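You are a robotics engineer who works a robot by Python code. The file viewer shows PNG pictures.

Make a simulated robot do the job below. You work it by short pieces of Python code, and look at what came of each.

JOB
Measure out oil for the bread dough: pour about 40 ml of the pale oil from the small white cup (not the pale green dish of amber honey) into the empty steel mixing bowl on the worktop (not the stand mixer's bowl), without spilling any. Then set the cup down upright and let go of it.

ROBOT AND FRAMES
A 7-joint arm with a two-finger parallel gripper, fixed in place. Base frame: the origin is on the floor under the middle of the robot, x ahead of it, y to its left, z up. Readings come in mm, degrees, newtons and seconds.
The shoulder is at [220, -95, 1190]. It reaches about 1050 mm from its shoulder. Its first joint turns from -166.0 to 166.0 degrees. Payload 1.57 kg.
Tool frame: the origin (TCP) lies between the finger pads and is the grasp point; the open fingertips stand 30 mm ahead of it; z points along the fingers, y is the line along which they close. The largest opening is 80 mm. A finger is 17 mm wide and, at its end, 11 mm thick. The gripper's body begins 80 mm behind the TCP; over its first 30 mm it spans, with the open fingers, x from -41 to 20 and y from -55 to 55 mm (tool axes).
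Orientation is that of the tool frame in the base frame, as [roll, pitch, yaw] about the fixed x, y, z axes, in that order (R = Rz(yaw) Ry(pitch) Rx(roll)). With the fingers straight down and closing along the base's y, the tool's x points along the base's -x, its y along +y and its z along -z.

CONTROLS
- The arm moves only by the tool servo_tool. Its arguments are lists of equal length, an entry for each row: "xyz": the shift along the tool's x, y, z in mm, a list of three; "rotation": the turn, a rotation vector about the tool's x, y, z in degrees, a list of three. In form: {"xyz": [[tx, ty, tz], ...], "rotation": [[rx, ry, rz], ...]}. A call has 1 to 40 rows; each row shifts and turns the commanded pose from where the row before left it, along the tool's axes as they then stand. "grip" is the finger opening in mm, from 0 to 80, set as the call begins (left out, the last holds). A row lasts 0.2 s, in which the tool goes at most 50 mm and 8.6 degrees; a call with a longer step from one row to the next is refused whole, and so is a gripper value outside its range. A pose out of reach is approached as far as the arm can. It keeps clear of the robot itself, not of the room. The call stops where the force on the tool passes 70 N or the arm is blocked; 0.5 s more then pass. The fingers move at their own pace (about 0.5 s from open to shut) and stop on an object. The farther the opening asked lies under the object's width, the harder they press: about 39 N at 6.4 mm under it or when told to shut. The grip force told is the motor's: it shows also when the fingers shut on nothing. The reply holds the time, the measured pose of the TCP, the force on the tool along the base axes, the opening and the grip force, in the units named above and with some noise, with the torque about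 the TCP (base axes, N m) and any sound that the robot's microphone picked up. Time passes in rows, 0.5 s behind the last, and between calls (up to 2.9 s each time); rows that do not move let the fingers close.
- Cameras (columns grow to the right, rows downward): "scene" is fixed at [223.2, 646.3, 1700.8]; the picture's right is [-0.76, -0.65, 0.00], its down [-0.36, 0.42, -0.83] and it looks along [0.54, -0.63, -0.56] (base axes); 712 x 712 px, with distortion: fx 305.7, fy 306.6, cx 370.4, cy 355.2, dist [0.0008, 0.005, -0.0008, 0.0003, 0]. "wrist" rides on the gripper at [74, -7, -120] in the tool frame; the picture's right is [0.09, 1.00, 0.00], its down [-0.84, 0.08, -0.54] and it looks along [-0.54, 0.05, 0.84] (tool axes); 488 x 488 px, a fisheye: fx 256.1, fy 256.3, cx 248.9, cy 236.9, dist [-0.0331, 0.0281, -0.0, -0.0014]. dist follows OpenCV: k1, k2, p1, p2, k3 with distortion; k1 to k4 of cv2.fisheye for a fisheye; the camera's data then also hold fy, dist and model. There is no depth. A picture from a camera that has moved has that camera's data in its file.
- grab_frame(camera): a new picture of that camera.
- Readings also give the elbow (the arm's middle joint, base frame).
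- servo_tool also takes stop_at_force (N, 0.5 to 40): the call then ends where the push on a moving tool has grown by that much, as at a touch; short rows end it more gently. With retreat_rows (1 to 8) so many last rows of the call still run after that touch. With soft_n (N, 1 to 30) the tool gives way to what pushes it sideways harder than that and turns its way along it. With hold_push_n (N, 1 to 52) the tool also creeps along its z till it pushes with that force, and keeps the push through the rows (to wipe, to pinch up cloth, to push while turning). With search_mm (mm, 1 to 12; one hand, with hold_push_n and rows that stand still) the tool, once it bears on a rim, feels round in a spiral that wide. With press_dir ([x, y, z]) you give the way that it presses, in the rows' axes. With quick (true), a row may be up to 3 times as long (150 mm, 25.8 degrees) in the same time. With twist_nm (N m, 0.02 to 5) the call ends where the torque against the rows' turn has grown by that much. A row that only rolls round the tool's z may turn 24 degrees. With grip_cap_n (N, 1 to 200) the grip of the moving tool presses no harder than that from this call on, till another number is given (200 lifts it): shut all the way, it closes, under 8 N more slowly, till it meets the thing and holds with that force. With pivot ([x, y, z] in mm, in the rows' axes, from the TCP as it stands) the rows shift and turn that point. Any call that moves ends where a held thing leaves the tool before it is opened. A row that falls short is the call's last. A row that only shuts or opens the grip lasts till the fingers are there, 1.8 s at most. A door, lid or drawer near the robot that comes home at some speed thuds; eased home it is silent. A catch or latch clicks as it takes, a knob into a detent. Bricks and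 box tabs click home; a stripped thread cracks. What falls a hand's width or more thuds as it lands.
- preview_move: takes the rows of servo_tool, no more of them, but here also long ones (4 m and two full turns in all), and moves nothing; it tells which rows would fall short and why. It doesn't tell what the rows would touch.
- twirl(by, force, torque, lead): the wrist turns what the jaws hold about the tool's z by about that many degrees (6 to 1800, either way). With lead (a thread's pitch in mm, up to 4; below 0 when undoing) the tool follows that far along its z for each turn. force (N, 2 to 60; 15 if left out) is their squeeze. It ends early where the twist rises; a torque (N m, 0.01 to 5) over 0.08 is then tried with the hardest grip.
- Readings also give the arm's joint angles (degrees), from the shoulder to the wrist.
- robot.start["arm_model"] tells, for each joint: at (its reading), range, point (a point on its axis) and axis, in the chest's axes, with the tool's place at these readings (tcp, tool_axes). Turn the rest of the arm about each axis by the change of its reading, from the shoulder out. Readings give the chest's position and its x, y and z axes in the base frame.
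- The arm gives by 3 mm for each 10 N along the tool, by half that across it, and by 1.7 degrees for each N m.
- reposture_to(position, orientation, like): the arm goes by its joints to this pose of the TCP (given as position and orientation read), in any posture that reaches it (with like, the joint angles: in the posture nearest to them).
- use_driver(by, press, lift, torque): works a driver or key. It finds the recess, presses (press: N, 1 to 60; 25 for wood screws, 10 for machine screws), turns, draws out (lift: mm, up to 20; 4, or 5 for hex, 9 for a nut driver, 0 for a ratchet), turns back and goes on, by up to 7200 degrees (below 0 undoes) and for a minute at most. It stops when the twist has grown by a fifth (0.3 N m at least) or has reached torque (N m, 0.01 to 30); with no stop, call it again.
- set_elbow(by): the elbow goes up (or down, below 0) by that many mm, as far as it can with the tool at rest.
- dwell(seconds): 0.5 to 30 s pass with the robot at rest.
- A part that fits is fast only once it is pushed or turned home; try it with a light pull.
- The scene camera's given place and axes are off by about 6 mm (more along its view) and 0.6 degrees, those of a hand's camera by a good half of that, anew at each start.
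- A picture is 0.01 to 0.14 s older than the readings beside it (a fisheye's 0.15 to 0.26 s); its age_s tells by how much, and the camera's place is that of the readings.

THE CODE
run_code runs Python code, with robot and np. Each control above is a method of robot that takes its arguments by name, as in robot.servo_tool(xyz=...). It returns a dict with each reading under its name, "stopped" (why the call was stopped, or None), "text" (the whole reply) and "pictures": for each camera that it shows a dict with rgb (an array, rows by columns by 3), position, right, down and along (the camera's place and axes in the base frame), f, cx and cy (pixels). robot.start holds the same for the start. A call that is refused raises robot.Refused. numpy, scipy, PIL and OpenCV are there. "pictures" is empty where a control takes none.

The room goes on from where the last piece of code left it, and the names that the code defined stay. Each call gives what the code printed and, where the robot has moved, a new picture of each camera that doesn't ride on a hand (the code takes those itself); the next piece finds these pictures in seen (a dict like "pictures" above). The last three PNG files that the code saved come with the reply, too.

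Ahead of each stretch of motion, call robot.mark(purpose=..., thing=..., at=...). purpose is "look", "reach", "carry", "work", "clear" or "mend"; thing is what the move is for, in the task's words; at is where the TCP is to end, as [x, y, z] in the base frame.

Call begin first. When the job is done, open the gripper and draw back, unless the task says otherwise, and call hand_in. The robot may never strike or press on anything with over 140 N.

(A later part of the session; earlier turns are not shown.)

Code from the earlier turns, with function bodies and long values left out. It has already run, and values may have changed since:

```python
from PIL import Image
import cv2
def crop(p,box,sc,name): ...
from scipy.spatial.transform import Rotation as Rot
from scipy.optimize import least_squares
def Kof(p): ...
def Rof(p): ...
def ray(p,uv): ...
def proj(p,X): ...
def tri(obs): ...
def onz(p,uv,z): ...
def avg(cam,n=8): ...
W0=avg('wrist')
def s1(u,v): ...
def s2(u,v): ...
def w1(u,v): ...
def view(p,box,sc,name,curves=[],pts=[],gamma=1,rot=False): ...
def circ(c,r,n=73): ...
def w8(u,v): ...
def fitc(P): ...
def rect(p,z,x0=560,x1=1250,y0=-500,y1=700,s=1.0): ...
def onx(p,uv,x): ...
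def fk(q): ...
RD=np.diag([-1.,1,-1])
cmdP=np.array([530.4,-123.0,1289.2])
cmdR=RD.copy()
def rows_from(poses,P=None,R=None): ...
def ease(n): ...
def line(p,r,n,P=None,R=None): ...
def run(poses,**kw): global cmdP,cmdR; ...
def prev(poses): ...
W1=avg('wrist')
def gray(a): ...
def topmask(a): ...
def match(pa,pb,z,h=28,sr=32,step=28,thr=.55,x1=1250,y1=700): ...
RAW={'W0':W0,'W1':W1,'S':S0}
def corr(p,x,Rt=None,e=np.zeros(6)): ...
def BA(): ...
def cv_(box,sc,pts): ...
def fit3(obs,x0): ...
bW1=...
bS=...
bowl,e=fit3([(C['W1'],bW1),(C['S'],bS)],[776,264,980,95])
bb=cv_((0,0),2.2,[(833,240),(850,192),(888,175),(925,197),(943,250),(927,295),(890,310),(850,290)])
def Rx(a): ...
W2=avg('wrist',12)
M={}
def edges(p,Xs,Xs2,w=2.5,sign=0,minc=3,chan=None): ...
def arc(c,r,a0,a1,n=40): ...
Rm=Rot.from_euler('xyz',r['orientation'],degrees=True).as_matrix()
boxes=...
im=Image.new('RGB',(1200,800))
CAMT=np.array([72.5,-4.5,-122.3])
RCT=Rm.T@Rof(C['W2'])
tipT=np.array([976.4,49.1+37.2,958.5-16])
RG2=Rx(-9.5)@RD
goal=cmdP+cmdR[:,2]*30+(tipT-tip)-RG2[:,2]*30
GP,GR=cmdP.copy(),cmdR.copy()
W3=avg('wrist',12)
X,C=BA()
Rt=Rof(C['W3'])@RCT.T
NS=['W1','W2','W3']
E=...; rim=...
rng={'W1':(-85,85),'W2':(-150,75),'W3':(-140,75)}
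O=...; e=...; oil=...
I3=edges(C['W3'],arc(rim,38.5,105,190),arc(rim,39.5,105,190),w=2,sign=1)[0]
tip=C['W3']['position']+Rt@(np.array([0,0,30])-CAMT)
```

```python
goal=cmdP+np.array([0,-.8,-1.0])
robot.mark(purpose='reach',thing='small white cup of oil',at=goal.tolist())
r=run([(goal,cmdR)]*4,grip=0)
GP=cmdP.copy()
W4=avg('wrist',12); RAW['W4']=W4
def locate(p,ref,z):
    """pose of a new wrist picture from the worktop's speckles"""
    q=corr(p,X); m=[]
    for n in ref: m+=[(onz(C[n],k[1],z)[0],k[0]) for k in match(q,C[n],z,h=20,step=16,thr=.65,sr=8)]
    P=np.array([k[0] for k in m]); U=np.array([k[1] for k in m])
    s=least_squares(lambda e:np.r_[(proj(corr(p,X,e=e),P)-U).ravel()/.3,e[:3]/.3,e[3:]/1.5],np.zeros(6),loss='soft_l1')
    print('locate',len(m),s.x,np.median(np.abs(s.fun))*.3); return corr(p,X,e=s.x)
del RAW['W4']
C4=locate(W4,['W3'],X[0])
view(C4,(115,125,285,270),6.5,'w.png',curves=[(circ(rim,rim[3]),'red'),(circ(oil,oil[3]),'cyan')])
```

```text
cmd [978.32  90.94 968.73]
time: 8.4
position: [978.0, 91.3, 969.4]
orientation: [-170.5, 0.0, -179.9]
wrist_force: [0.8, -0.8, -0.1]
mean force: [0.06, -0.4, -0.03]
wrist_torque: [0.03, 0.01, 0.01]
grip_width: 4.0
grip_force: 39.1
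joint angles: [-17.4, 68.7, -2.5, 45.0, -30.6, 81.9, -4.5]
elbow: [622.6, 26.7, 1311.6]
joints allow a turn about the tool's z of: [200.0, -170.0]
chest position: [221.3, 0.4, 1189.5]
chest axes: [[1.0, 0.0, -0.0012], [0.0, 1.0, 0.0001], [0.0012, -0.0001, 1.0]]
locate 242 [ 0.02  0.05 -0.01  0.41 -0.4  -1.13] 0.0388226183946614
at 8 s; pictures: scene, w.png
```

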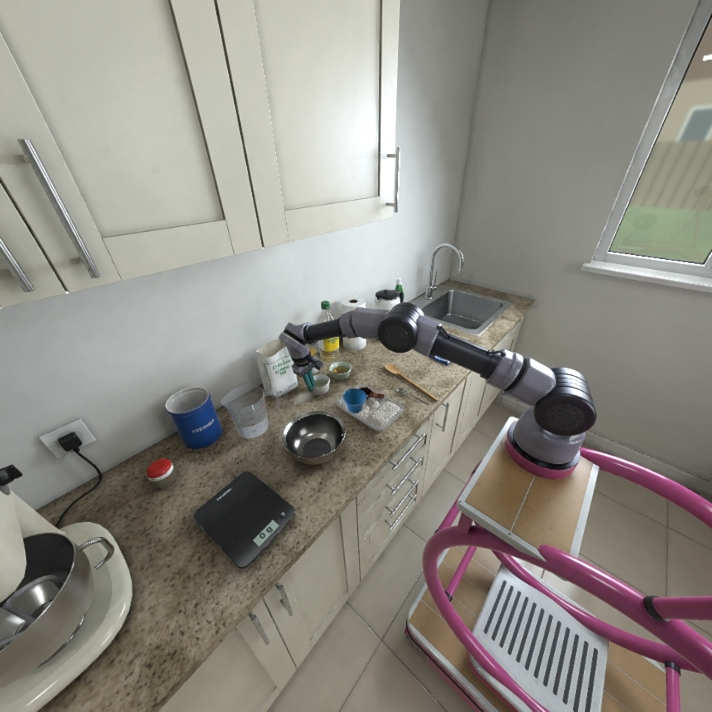

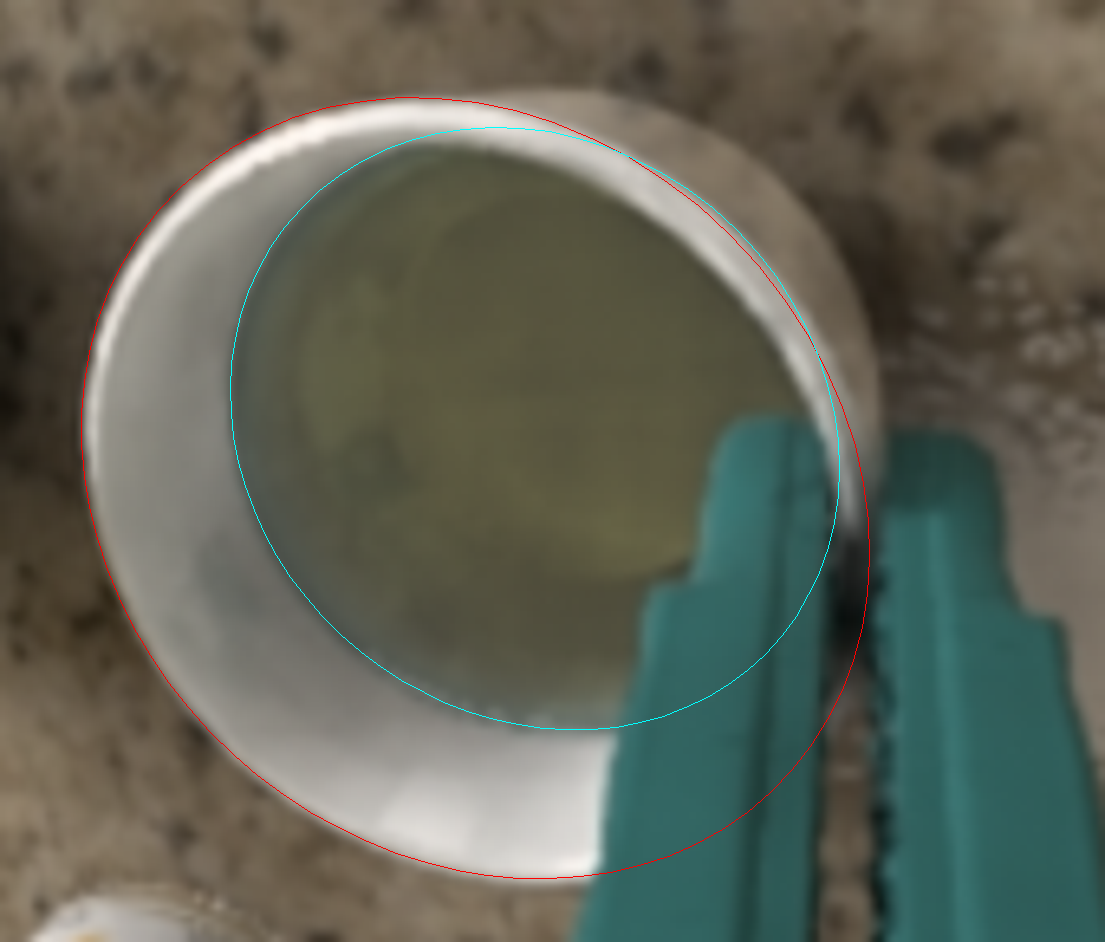

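```python
goal=GP+np.array([-8,4,45])
robot.mark(purpose='carry',thing='small white cup of oil',at=goal.tolist())
r=run(line(goal,GR,7)+[(goal,GR)]*3)
W5=avg('wrist',12)
C5=locate(W5,['W2','W3'],X[0])
a=view(C4,(115,125,265,270),5,None,curves=[(circ(rim,rim[3]),'red'),(circ(oil,oil[3]),'cyan')])
q=dict(C4); q['rgb']=W5['rgb']
b=view(q,(115,125,265,270),5,None,curves=[(circ(rim,rim[3]),'red'),(circ(oil,oil[3]),'cyan')])
im=Image.new('RGB',(1500,725)); im.paste(a,(0,0)); im.paste(b,(750,0)); im.save('w.png')
```

```text
cmd [ 970.32   94.94 1013.73]
time: 10.5
position: [970.6, 95.2, 1014.3]
orientation: [-170.7, 0.0, -179.9]
wrist_force: [0.1, -0.6, -1.2]
mean force: [0.35, 0.04, -1.81]
wrist_torque: [0.1, -0.02, -0.04]
grip_width: 4.0
grip_force: 39.4
joint angles: [-18.0, 64.2, -2.9, 47.6, -31.1, 84.3, -5.5]
elbow: [608.5, 31.4, 1343.7]
joints allow a turn about the tool's z of: [210.0, -170.0]
chest position: [221.4, 0.5, 1189.4]
chest axes: [[1.0, 0.0, -0.0013], [0.0, 1.0, 0.0], [0.0013, 0.0, 1.0]]
locate 548 [ 0.   -0.15  0.02  0.12 -1.24 -1.22] 0.031093399636461072
at 11 s; pictures: scene, w.png
```

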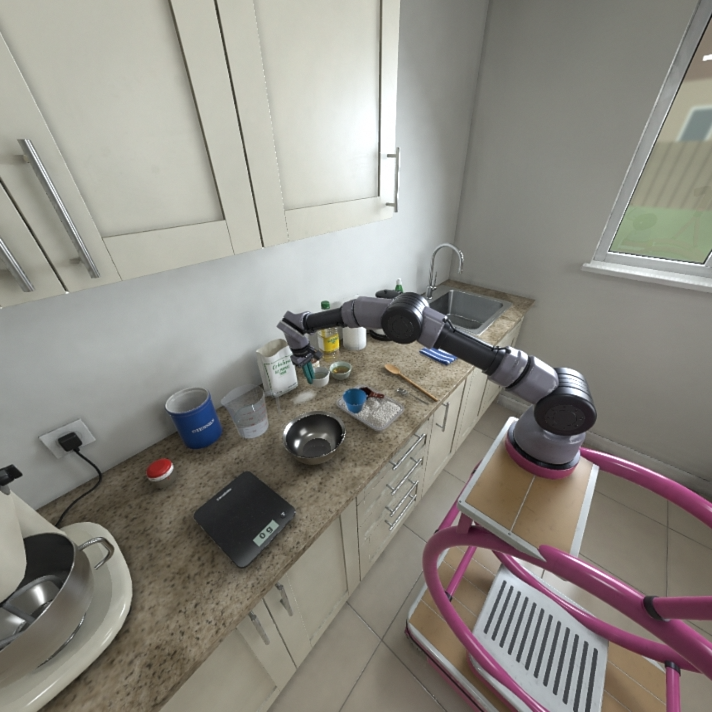

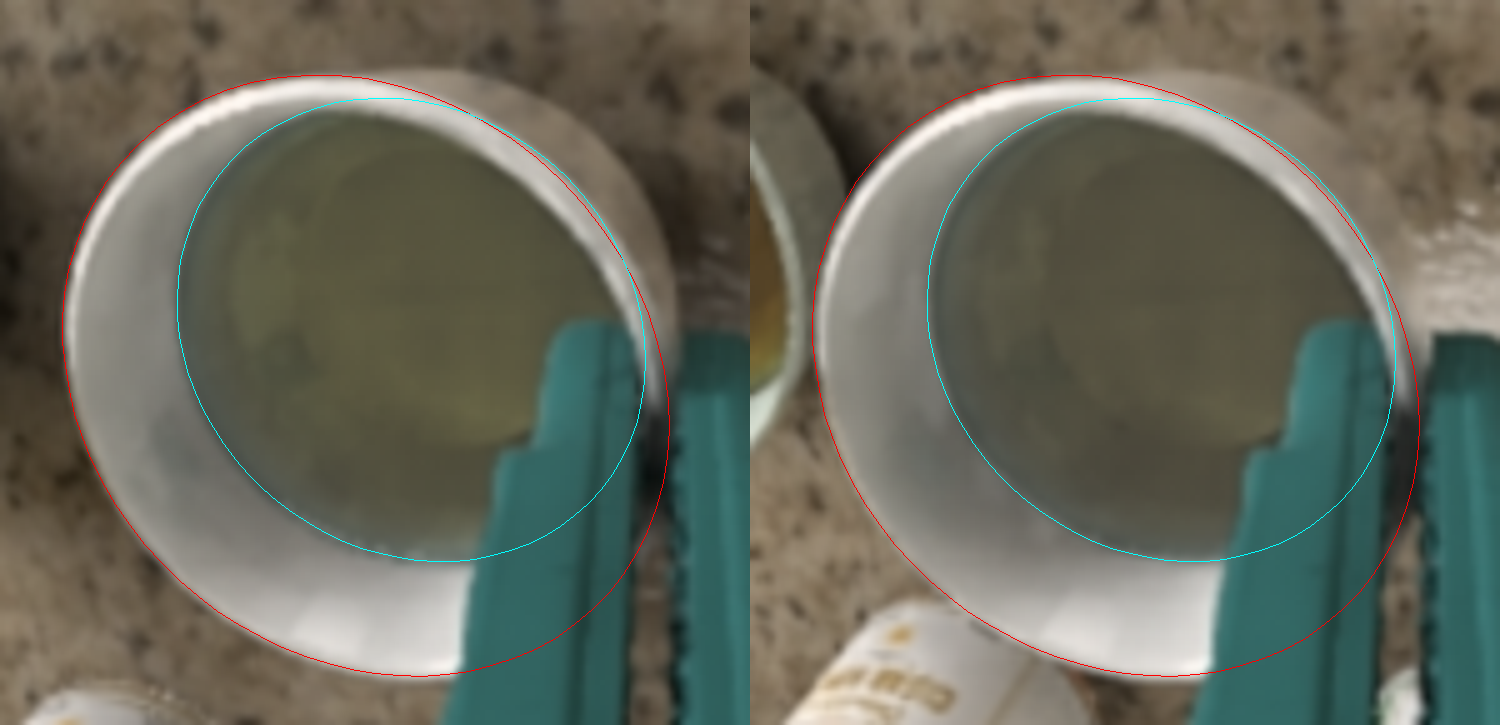

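```python
a=(W4['rgb']+W5['rgb'])/2
q=dict(C4); q['rgb']=np.clip((a-np.array([70,70,50]))*7,0,255)
view(q,(140,135,255,245),9,'w.png')
def prof(floor=-45.,rf=22.,zk=-34.):
    zs=np.linspace(floor,0,181); r=38.7+zs*0.168
    rk=38.7+zk*.168; t=np.clip((zk-zs)/(zk-floor),0,1)
    r=np.where(zs<zk,rf+(r-rf)*np.sqrt(1-t**2),r); return zs,r
def vol(pr,th,h):
    """ml under the plane z = h + tan(th)*s, s toward the lip"""
    zs,r=pr; t=max(np.tan(np.radians(abs(th))),1e-4); s=np.clip((zs-h)/t/r,-1,1)
    A=r*r*(np.arccos(s)-s*np.sqrt(1-s*s)); return np.sum((A[1:]+A[:-1])/2*np.diff(zs))/1000
def vlip(pr,th,head=0): return vol(pr,th,-38.7*np.tan(np.radians(th))+head/np.cos(np.radians(th)))
for pr in (prof(),prof(-43,24,-35),prof(-46.5,22,-35),prof(-44,20,-30)):
    V0=vol(pr,0,-20.1); print(round(V0,1),round(vol(pr,0,1),1),[(t,round(V0-vlip(pr,t),1)) for t in (26,28,30,34,38,40,42,44,46,48,50)])
Rt4=Rof(C4)@RCT.T; tcp4=C4['position']-Rt4@CAMT
print(tcp4,GP)
rimT=Rt4.T@(rim[:3]+np.array([.4,.2,0])-tcp4); print(rimT)
bowl,e=fit3([(C['W1'],bW1),(C['S'],bS)],bowl); print(bowl,e,fitc(onz(C['W1'],bb,X[0]+1.5)))
LIPT=rimT+GR.T@np.array([0,-41,0])
def pose(lip,th):
    R=Rx(th)@GR; return (np.array(lip,float)-R@LIPT,R)
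prev([pose([769,250,1055],5),pose([769,250,1010],22),pose([769,250,995],35),pose([769,250,990],50)])
```

```text
82.2 168.9 [(26, np.float64(-7.8)), (28, np.float64(-1.5)), (30, np.float64(4.7)), (34, np.float64(17.1)), (38, np.float64(28.7)), (40, np.float64(34.0)), (42, np.float64(38.9)), (44, np.float64(43.5)), (46, np.float64(47.7)), (48, np.float64(51.5)), (50, np.float64(55.1))]
77.5 164.4 [(26, np.float64(-8.0)), (28, np.float64(-1.8)), (30, np.float64(4.5)), (34, np.float64(16.8)), (38, np.float64(27.9)), (40, np.float64(32.9)), (42, np.float64(37.5)), (44, np.float64(41.7)), (46, np.float64(45.6)), (48, np.float64(49.1)), (50, np.float64(52.4))]
87.1 173.3 [(26, np.float64(-7.4)), (28, np.float64(-1.1)), (30, np.float64(5.2)), (34, np.float64(17.7)), (38, np.float64(29.8)), (40, np.float64(35.4)), (42, np.float64(40.6)), (44, np.float64(45.4)), (46, np.float64(49.9)), (48, np.float64(54.0)), (50, np.float64(57.8))]
76.6 163.4 [(26, np.float64(-8.0)), (28, np.float64(-1.8)), (30, np.float64(4.3)), (34, np.float64(16.1)), (38, np.float64(27.2)), (40, np.float64(32.2)), (42, np.float64(36.8)), (44, np.float64(41.1)), (46, np.float64(45.0)), (48, np.float64(48.6)), (50, np.float64(52.0))]
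[976.72  91.55 970.32] [978.32  90.94 968.73]
[ -0.27 -39.32  19.13]
[770.32 255.68 984.59  95.78] 1.496325626722221 (array([770.5 , 254.43]), np.float64(44.90218099886714), np.float64(0.7338006321808032))
every row is in reach
at 11 s; pictures: scene, w.png
```

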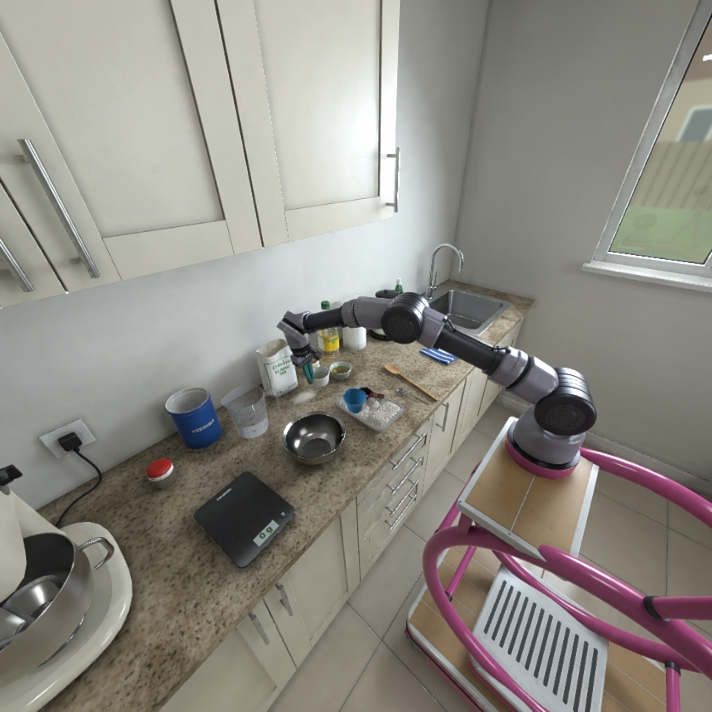

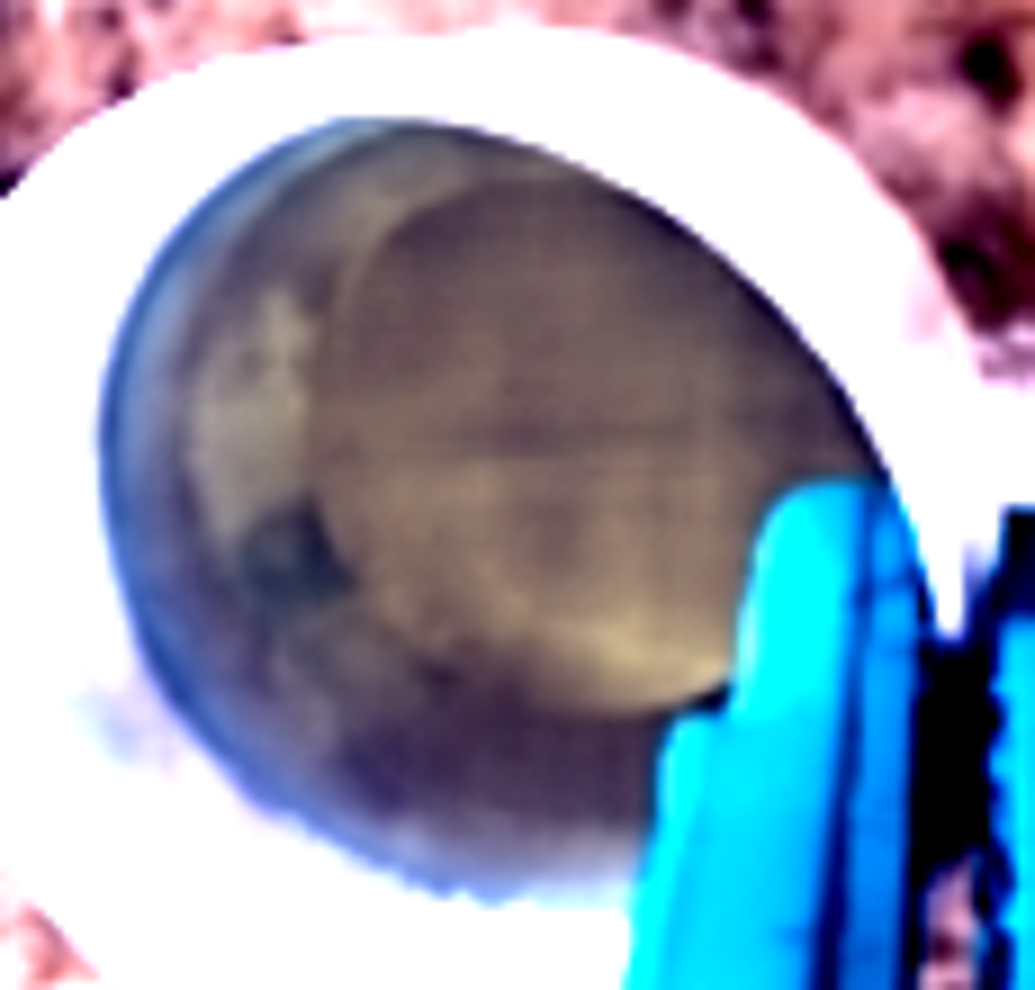

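```python
outer=[(0,42.1),(-10,40.5),(-25,38),(-35,36.6),(-41,34),(-46,30),(-50,24)]
cupT=np.vstack([circ([0,0,z],r,25) for z,r in outer])@GR+rimT
cupT=np.vstack([cupT,[[x,y,30] for x in(-9,9) for y in(-14,14)]])
tt=np.linspace(0,1,16)
bowlP=np.vstack([circ([770.4,255,908+77*(1-np.cos(a))/(1-np.cos(1.35))],45+50*np.sin(a)/np.sin(1.35),90) for a in tt*1.35])
from scipy.spatial import cKDTree
KT=cKDTree(bowlP)
def clear(poses): return np.array([KT.query(p+cupT@R.T)[0].min() for p,R in poses])
def bez(P,s):
    P=[np.array(p,float) for p in P]
    while len(P)>1: P=[a*(1-s)+b*s for a,b in zip(P[:-1],P[1:])]
    return P[0]
sm=lambda t:(lambda u:u*u*(3-2*u))(np.clip(t,0,1))
L0=cmdP+cmdR@LIPT; LP=np.array([771,238,1000.])
n=24
poses=[pose(bez([L0,[945,40,1085],[778,230,1095],LP],s),22*sm((k/n-.5)/.5)) for k,s in zip(range(1,n+1),ease(n))]
cl=clear(poses); print(L0,cl.round())
assert cl.min()>17
robot.mark(purpose='carry',thing='small white cup of oil, over the steel mixing bowl',at=poses[-1][0].tolist())
r=run(poses+[poses[-1]]*3)
W6=avg('wrist',12)
view(W6,(0,0,488,488),2.2,'w.png')
view(W6,(115,125,265,270),7,'w2.png')
```

```text
[ 970.59   12.   1001.35] [148. 146. 143. 138. 131. 121. 109.  93.  76.  59.  43.  33.  32.  30.  33.  40.  46.  47.  42.  36.  32.  29.  28.  28.]
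cmd [ 770.73  310.26 1042.54]
time: 16.0
position: [770.5, 311.2, 1044.0]
orientation: [167.4, -0.2, 179.9]
wrist_force: [-0.2, 0.8, -0.9]
mean force: [-0.32, 0.02, -1.68]
wrist_torque: [0.05, 0.0, 0.0]
grip_width: 4.0
grip_force: 38.8
joint angles: [-26.7, 44.2, 9.8, 85.3, -8.3, 51.4, 16.4]
elbow: [512.1, 61.7, 1476.2]
joints allow a turn about the tool's z of: [250.0, -220.0]
chest position: [221.2, 0.8, 1189.5]
chest axes: [[1.0, 0.0, -0.0011], [0.0, 1.0, -0.0002], [0.0011, 0.0002, 1.0]]
at 16 s; pictures: scene, w.png, w2.png
```

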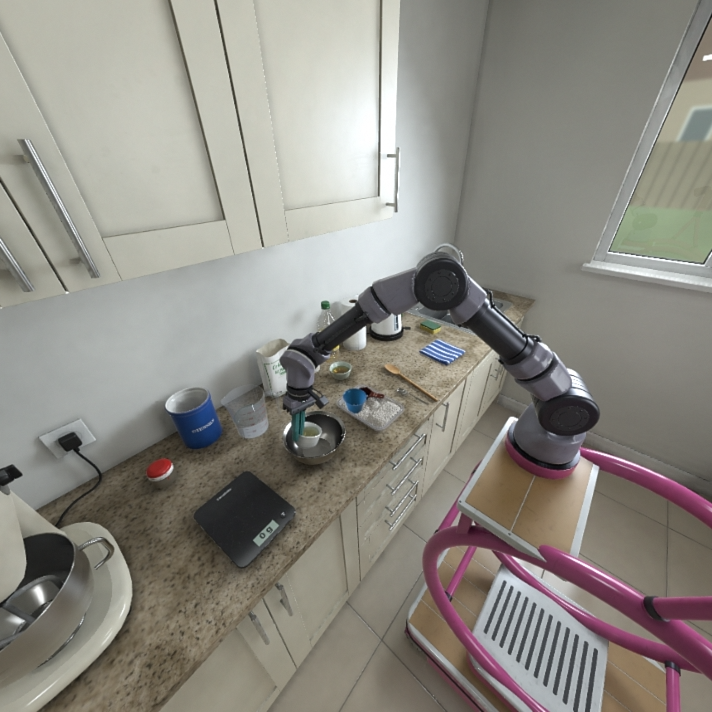

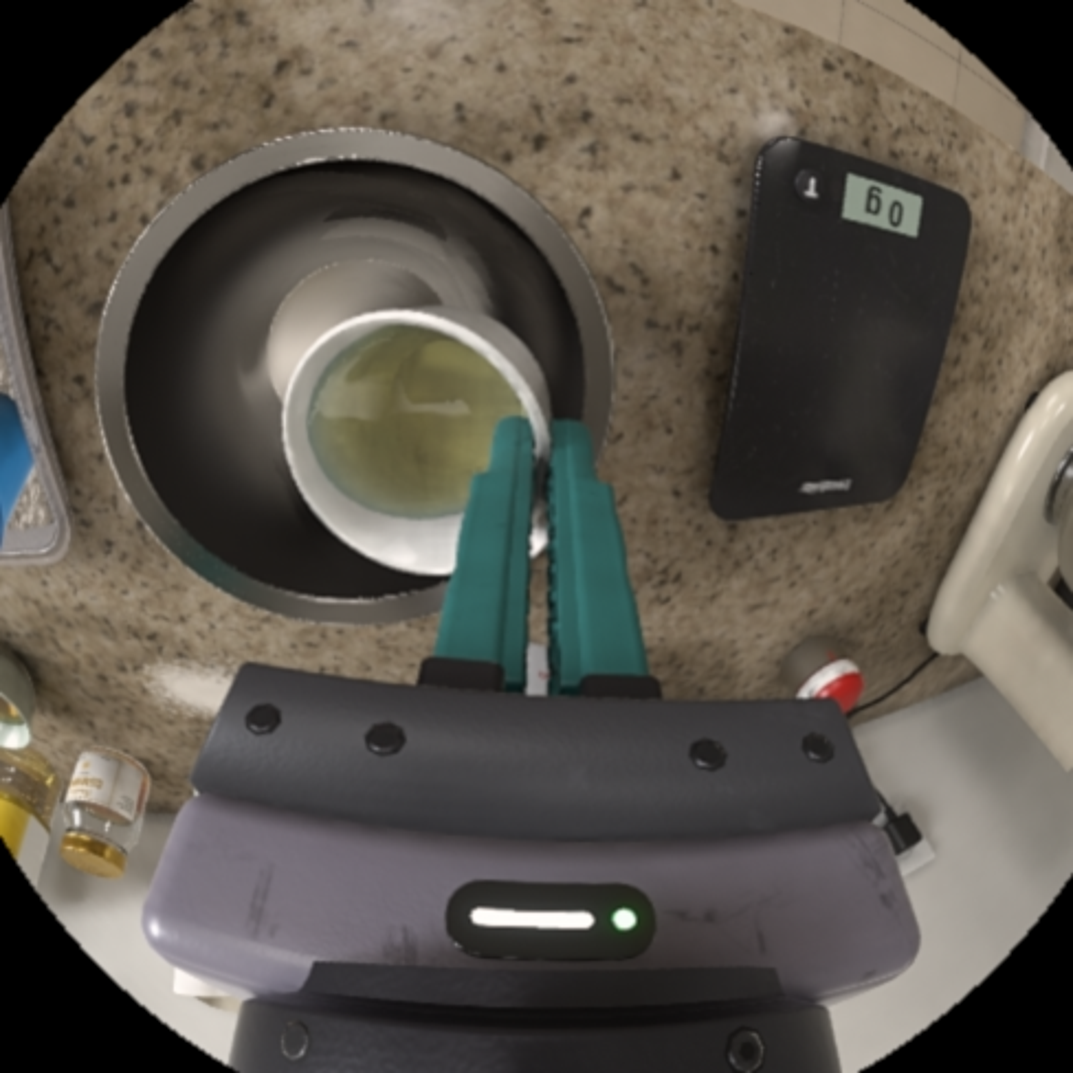

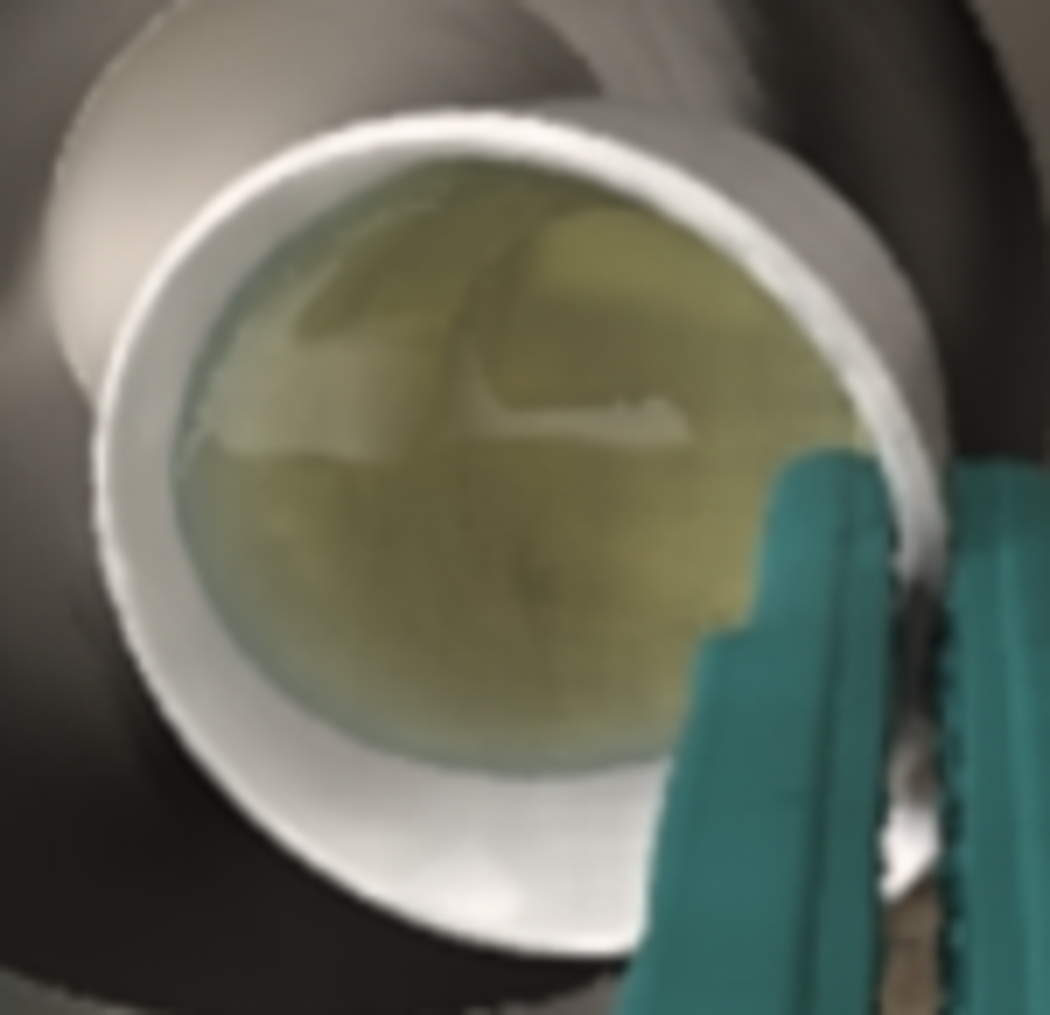

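```python
PR=prof()
def cupcam(p,d=np.zeros(5)):
    q=dict(p); Rr=Rot.from_rotvec(np.radians([d[3],d[4],0])).as_matrix()
    q['position']=Rr@(C4['position']-rim[:3]-d[:3]); q['right'],q['down'],q['along']=(Rr@Rof(C4)).T; return q
def rimpts(q):
    return edges(q,arc([0,0,0],42.1,-190,20,70),arc([0,0,0],43.1,-190,20,70),w=3,sign=-1,minc=10)[0],edges(q,arc([0,0,0],38.7,120,185,30),arc([0,0,0],39.7,120,185,30),w=3,sign=1,minc=8)[0]
def fitcup(p):
    d=np.array([.4,.2,0,0,0])
    for it in range(2):
        o,i=rimpts(cupcam(p,d))
        def res(d):
            q=cupcam(p,d); rr=[(np.linalg.norm(onz(q,o,0)[:,:2],axis=1)-42.1)/.3]
            if len(i): rr.append((np.linalg.norm(onz(q,i,0)[:,:2],axis=1)-38.7)/.3)
            return np.concatenate(rr+[d[2:3]/.3,d[3:]/.3])
        d=least_squares(res,d,loss='soft_l1').x
    return d
def oilline(up,h,pr,a0=-180,a1=180,n=121,dr=0):
    t=np.radians(np.linspace(a0,a1,n)); zs,r=pr; zs=np.r_[np.full(30,zs[0]),zs,np.arange(1,9)*.5]; r=np.r_[np.linspace(0,r[0],30,endpoint=False),r,r[-1]+np.arange(1,9)*.084]; out=[]
    for a in t:
        f=(up[0]*np.cos(a)+up[1]*np.sin(a))*r+up[2]*(zs-h); k=np.nonzero((f[:-1]<0)&(f[1:]>=0))[0]
        if len(k)==0:
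            if f[-1]<0: out.append([(r[-1]+dr)*np.cos(a),(r[-1]+dr)*np.sin(a),zs[-1]])
            continue
        k=k[-1]; w=f[k]/(f[k]-f[k+1]); rr=r[k]+w*(r[k+1]-r[k])+dr; out.append([rr*np.cos(a),rr*np.sin(a),zs[k]+w*(zs[k+1]-zs[k])])
    return np.array(out)
def hitwall(q,uv,pr):
    d=ray(q,uv); zs,r=pr; out=[]
    for k in d:
        P=q['position']+k*((zs[:,None]-q['position'][2])/k[2]); f=np.hypot(P[:,0],P[:,1])-r
        j=np.nonzero((f[:-1]>=0)&(f[1:]<0))[0]
        if len(j)==0: out.append(P[0] if f[0]<0 else P[-1]); continue
        j=j[-1]; w=f[j]/(f[j]-f[j+1]); out.append(P[j]+w*(P[j+1]-P[j]))
    return np.array(out)
def gauge(p,h,a0=-140,a1=20,name=None,d=None,pr=None,w=4):
    pr=pr or PR
    d=fitcup(p) if d is None else d; q=cupcam(p,d); up=Rof(q)@Rof(corr(p,X)).T@np.array([0,0,1.]); th=np.degrees(np.arccos(up[2]))
    for it in range(3):
        uv=edges(q,oilline(up,h,pr,a0,a1,50),oilline(up,h,pr,a0,a1,50,1),w=w if it==0 else 2.5,sign=1,minc=4)[0]
        P=hitwall(q,uv,pr); hs=P@up/up[2]; h=np.median(hs)
    V=vol(pr,th,h); head=(h+38.7*np.tan(np.radians(th)))*up[2]
    print('cup',d,'tilt %.2f h %.2f V %.1f head %.2f'%(th,h,V,head),'\n  res',(hs-h)[::4])
    if name: view(q,(105,115,265,270),6.5,name,curves=[(circ([0,0,0],42.1),'red'),(oilline(up,h,pr),'cyan')],pts=[(uv,'blue')])
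    return dict(q=q,up=up,th=th,h=h,V=V,uv=uv,d=d)
g4=gauge(W4,-20); g5=gauge(W5,-20); g6=gauge(W6,-20.5,name='w.png')
C6=locate(W6,['W1','S'],X[0])
view(C6,(30,45,290,295),4,'w2.png',curves=[(circ(bowl,bowl[3]),'red'),(circ([770.4,255,X[0]+1.5],45),'cyan'),(np.array([LP,[*LP[:2],910]]),'yellow')])
```

```text
cup [0.44 0.7  0.01 0.52 0.03] tilt 0.54 h -19.46 V 84.9 head -19.09 
  res [-0.53 -0.37  0.15 -0.25  0.11 -0.    0.21  0.1   0.3   1.01  0.21  0.32]
cup [ 0.65  0.72 -0.03  0.5   0.01] tilt 0.44 h -20.81 V 79.5 head -20.51 
  res [-0.27 -0.19  0.15  0.13  0.12 -0.11  0.1   0.1  -0.61 -0.1   0.42 -0.22]
cup [0.66 0.87 0.11 0.49 0.24] tilt 21.35 h -22.08 V 76.4 head -6.47 
  res [-1.91 -0.36 -0.27 -0.22 -0.1  -0.45 -0.18  0.09  0.29 -0.21  0.68  0.5 ]
locate 309 [ 0.14 -0.09 -0.03 -0.51 -1.34  0.11] 0.04569310360612633
at 16 s; pictures: w.png, w2.png
```

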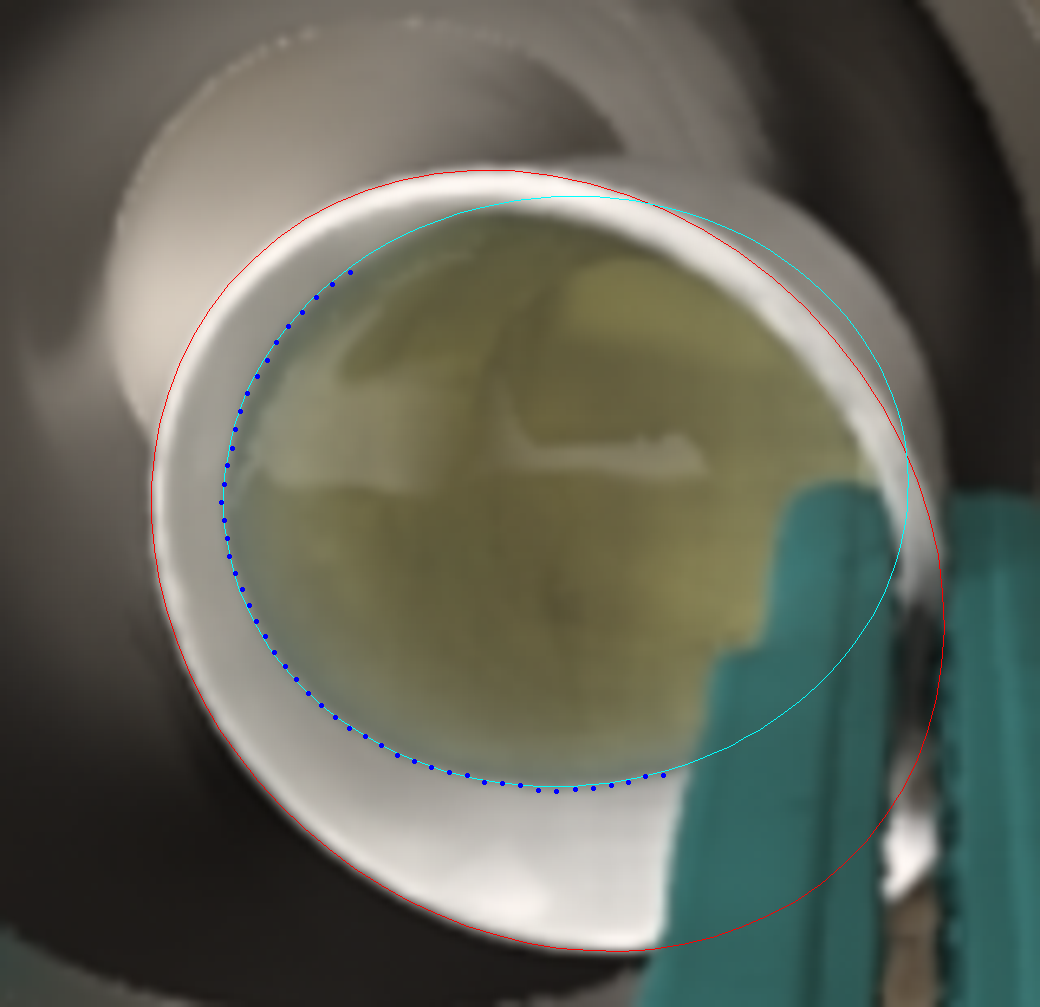

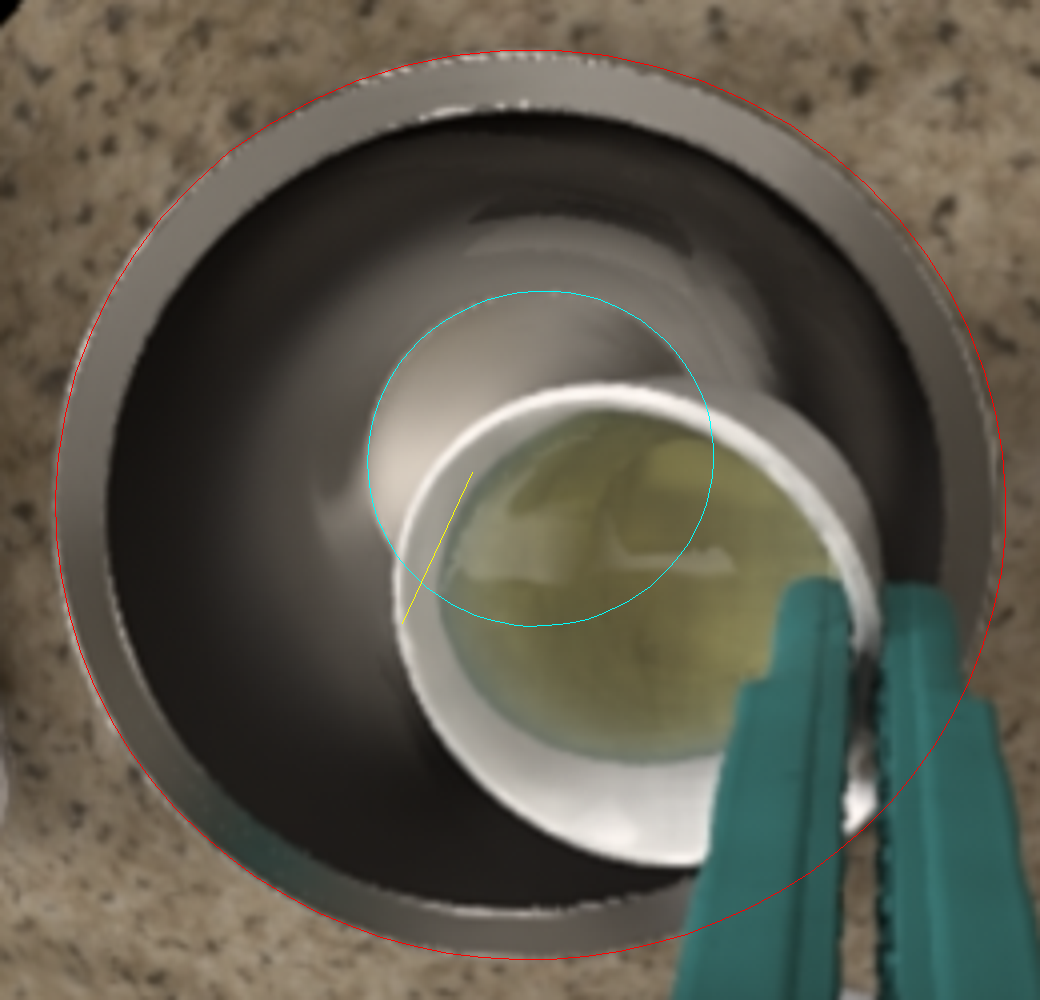

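```python
n=14; LP2=np.array([771,240,985.])
poses=[pose(LP+(LP2-LP)*s,22+18*s) for s in ease(n)]
print(clear(poses).round())
robot.mark(purpose='work',thing='pour about 40 ml of oil into the steel mixing bowl',at=poses[-1][0].tolist())
r=run(poses)
W7a=robot.grab_frame(camera='wrist')['pictures']['wrist']; S7a=robot.grab_frame(camera='scene')['pictures']['scene']
r=robot.dwell(seconds=2); print(r['text'])
W7=avg('wrist',8); S7=avg('scene',4)
im=Image.new('RGB',(1500,800)); im.paste(view(W7a,(90,90,270,282),4.16,None),(0,0)); im.paste(view(W7,(90,90,270,282),4.16,None),(750,0)); im.save('w2.png')
im=Image.new('RGB',(1440,720)); im.paste(view(S7a,(275,395,355,475),9,None),(0,0)); im.paste(view(S7,(275,395,355,475),9,None),(720,0)); im.save('s.png')
g7=gauge(W7,-31,name='w.png')
```

```text
[28. 27. 27. 27. 27. 27. 27. 27. 27. 27. 27. 28. 28. 28.]
cmd [ 770.73  295.58 1047.79]
time: 19.2
position: [768.4, 296.1, 1049.8]
orientation: [149.4, 0.0, 179.9]
wrist_force: [0.1, -0.2, -2.0]
wrist_torque: [0.03, 0.01, 0.0]
grip_width: 4.0
grip_force: 39.7
joint angles: [-8.7, 43.9, 26.5, 94.6, 8.2, 36.7, 2.8]
elbow: [539.1, -28.0, 1477.0]
joints allow a turn about the tool's z of: [220.0, -220.0]
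chest position: [221.3, 0.4, 1189.5]
chest axes: [[1.0, 0.0, -0.0011], [0.0, 1.0, 0.0001], [0.0011, -0.0001, 1.0]]
time: 22.0
position: [768.4, 296.4, 1049.8]
orientation: [149.4, 0.0, -180.0]
wrist_force: [0.3, 0.1, -1.7]
mean force: [-0.04, -0.1, -1.75]
wrist_torque: [0.04, 0.01, 0.02]
grip_width: 4.0
grip_force: 39.0
joint angles: [-8.7, 43.9, 26.5, 94.6, 8.2, 36.7, 2.8]
elbow: [543.2, -26.0, 1480.9]
chest position: [221.2, 0.5, 1189.5]
chest axes: [[1.0, 0.0, -0.0011], [0.0, 1.0, 0.0], [0.0011, 0.0, 1.0]]
cup [0.6  1.07 0.26 0.39 0.16] tilt 39.59 h -31.89 V 49.6 head 0.09 
  res [-5.92 -2.46 -0.79 -1.1   0.    0.31 -0.42 -0.09  1.07  1.98  2.15  1.89]
at 23 s; pictures: scene, w2.png, s.png, w.png
```

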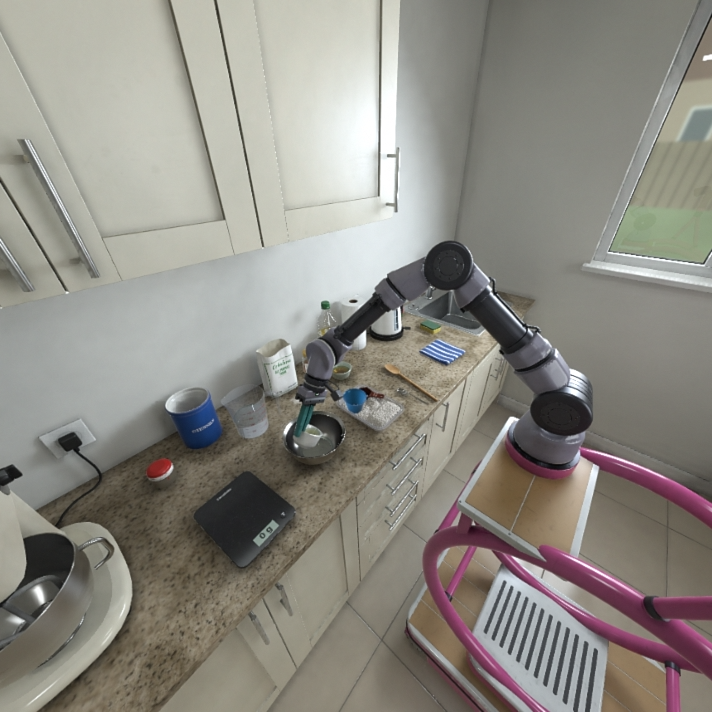

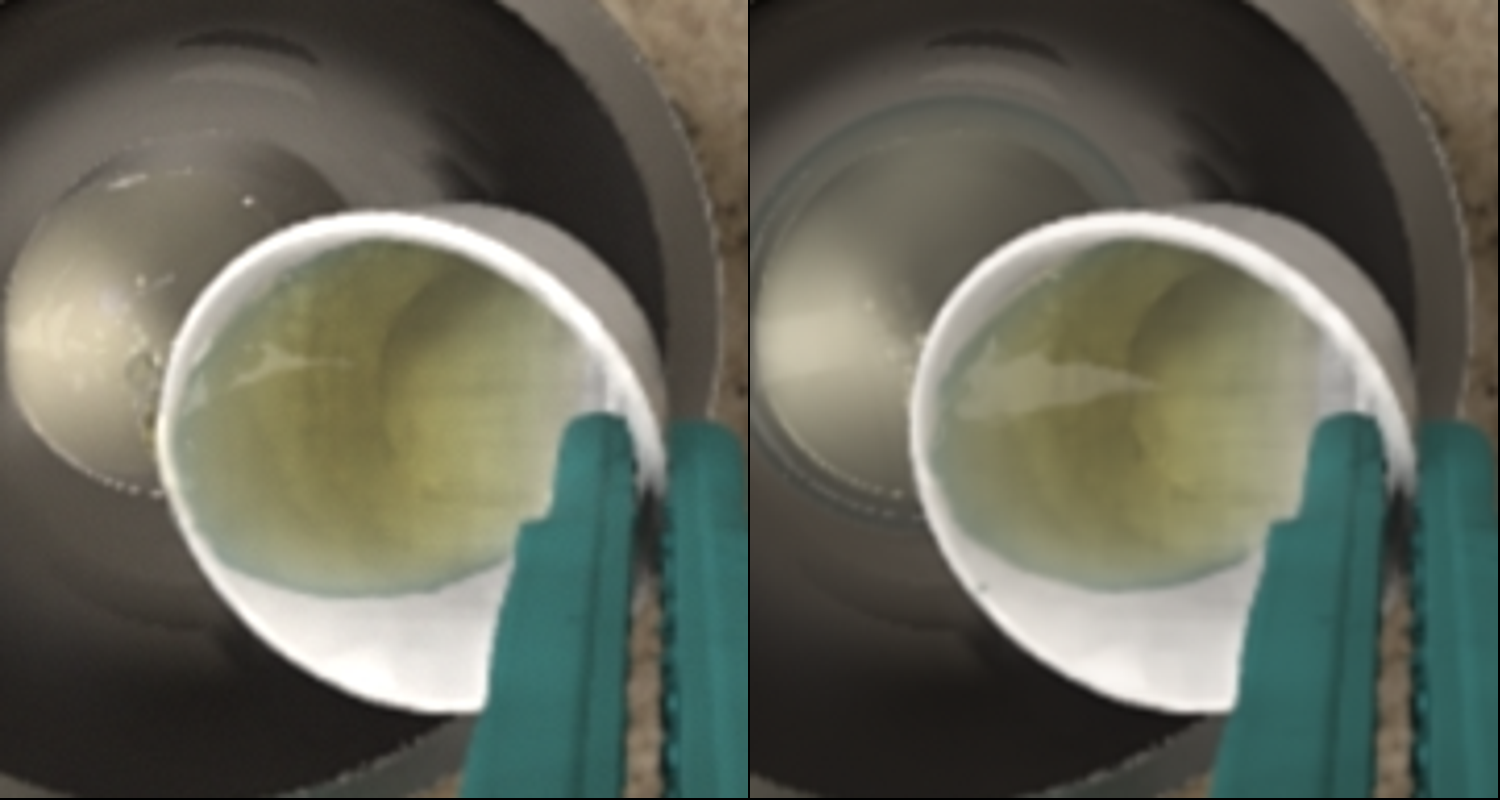

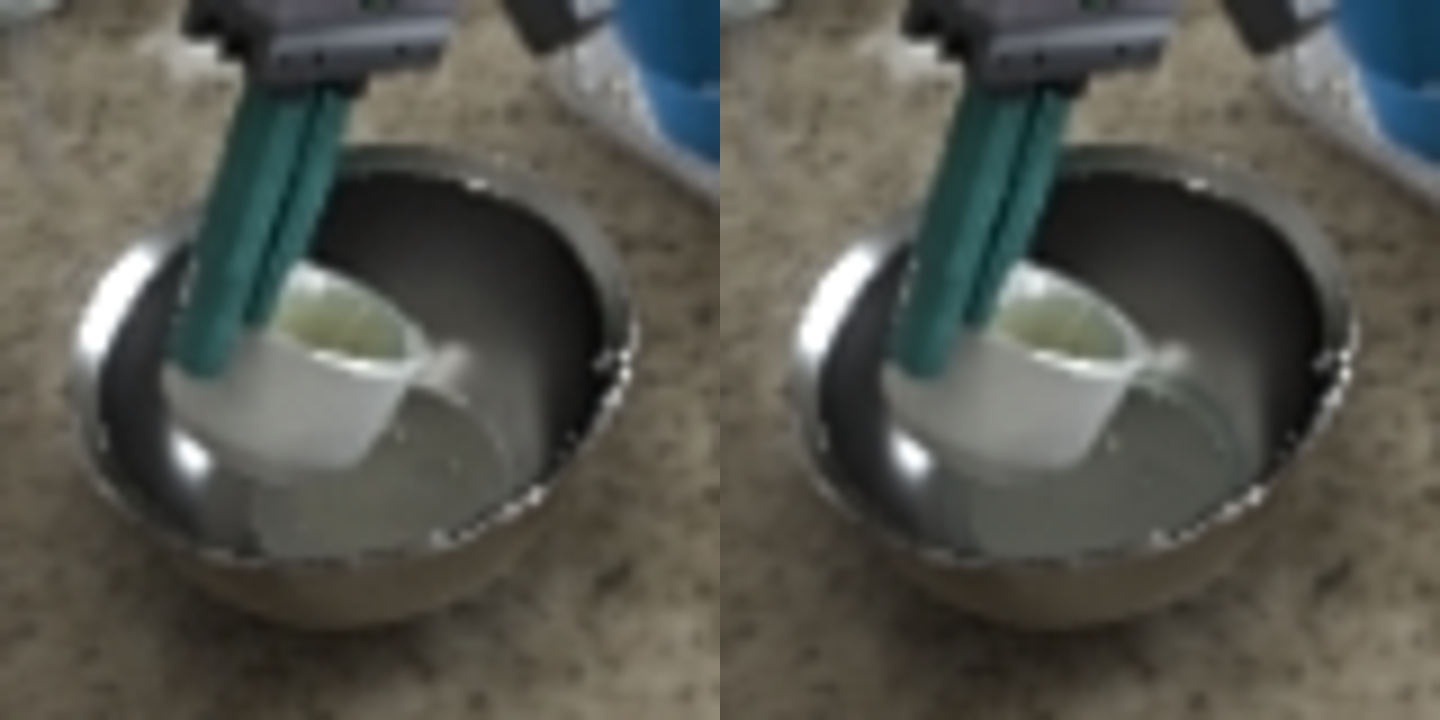

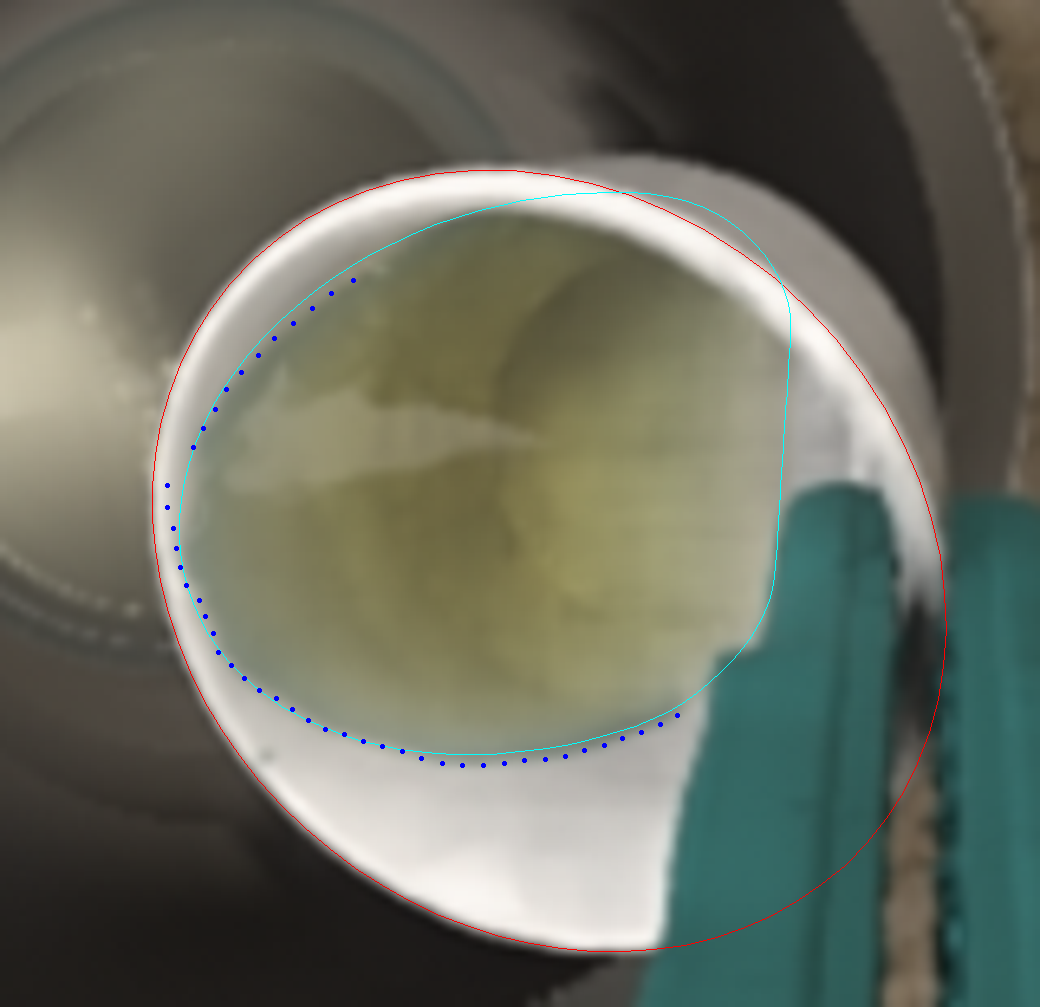

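```python
W8=avg('wrist',16)
g8=gauge(W8,-32,d=g5['d'])
q=g8['q']; up=g8['up']; print(up)
view(q,(120,140,260,275),8,'w.png',gamma=1.6)
C8=locate(W8,['W1','S'],X[0])
view(C8,(80,100,220,240),7.5,'w2.png',curves=[(circ([770.4,255,X[0]+1.5],45),'cyan'),(circ([770.4,255,X[0]+5.5],53),'red')],gamma=.8)
print(np.abs(W8['rgb']-W7['rgb'])[150:260,130:240].mean())
```

```text
cup [ 0.65  0.72 -0.03  0.5   0.01] tilt 39.47 h -31.93 V 49.4 head -0.05 
  res [-7.08 -2.67 -1.06 -0.22 -0.48  0.16 -0.26  0.29  1.77  2.18  2.68  2.2 ]
[-0.    0.64  0.77]
locate 226 [ 0.07  0.09 -0.1   0.07 -1.32 -0.99] 0.06347272765061973
4.132167699724518
at 23 s; pictures: w.png, w2.png
```

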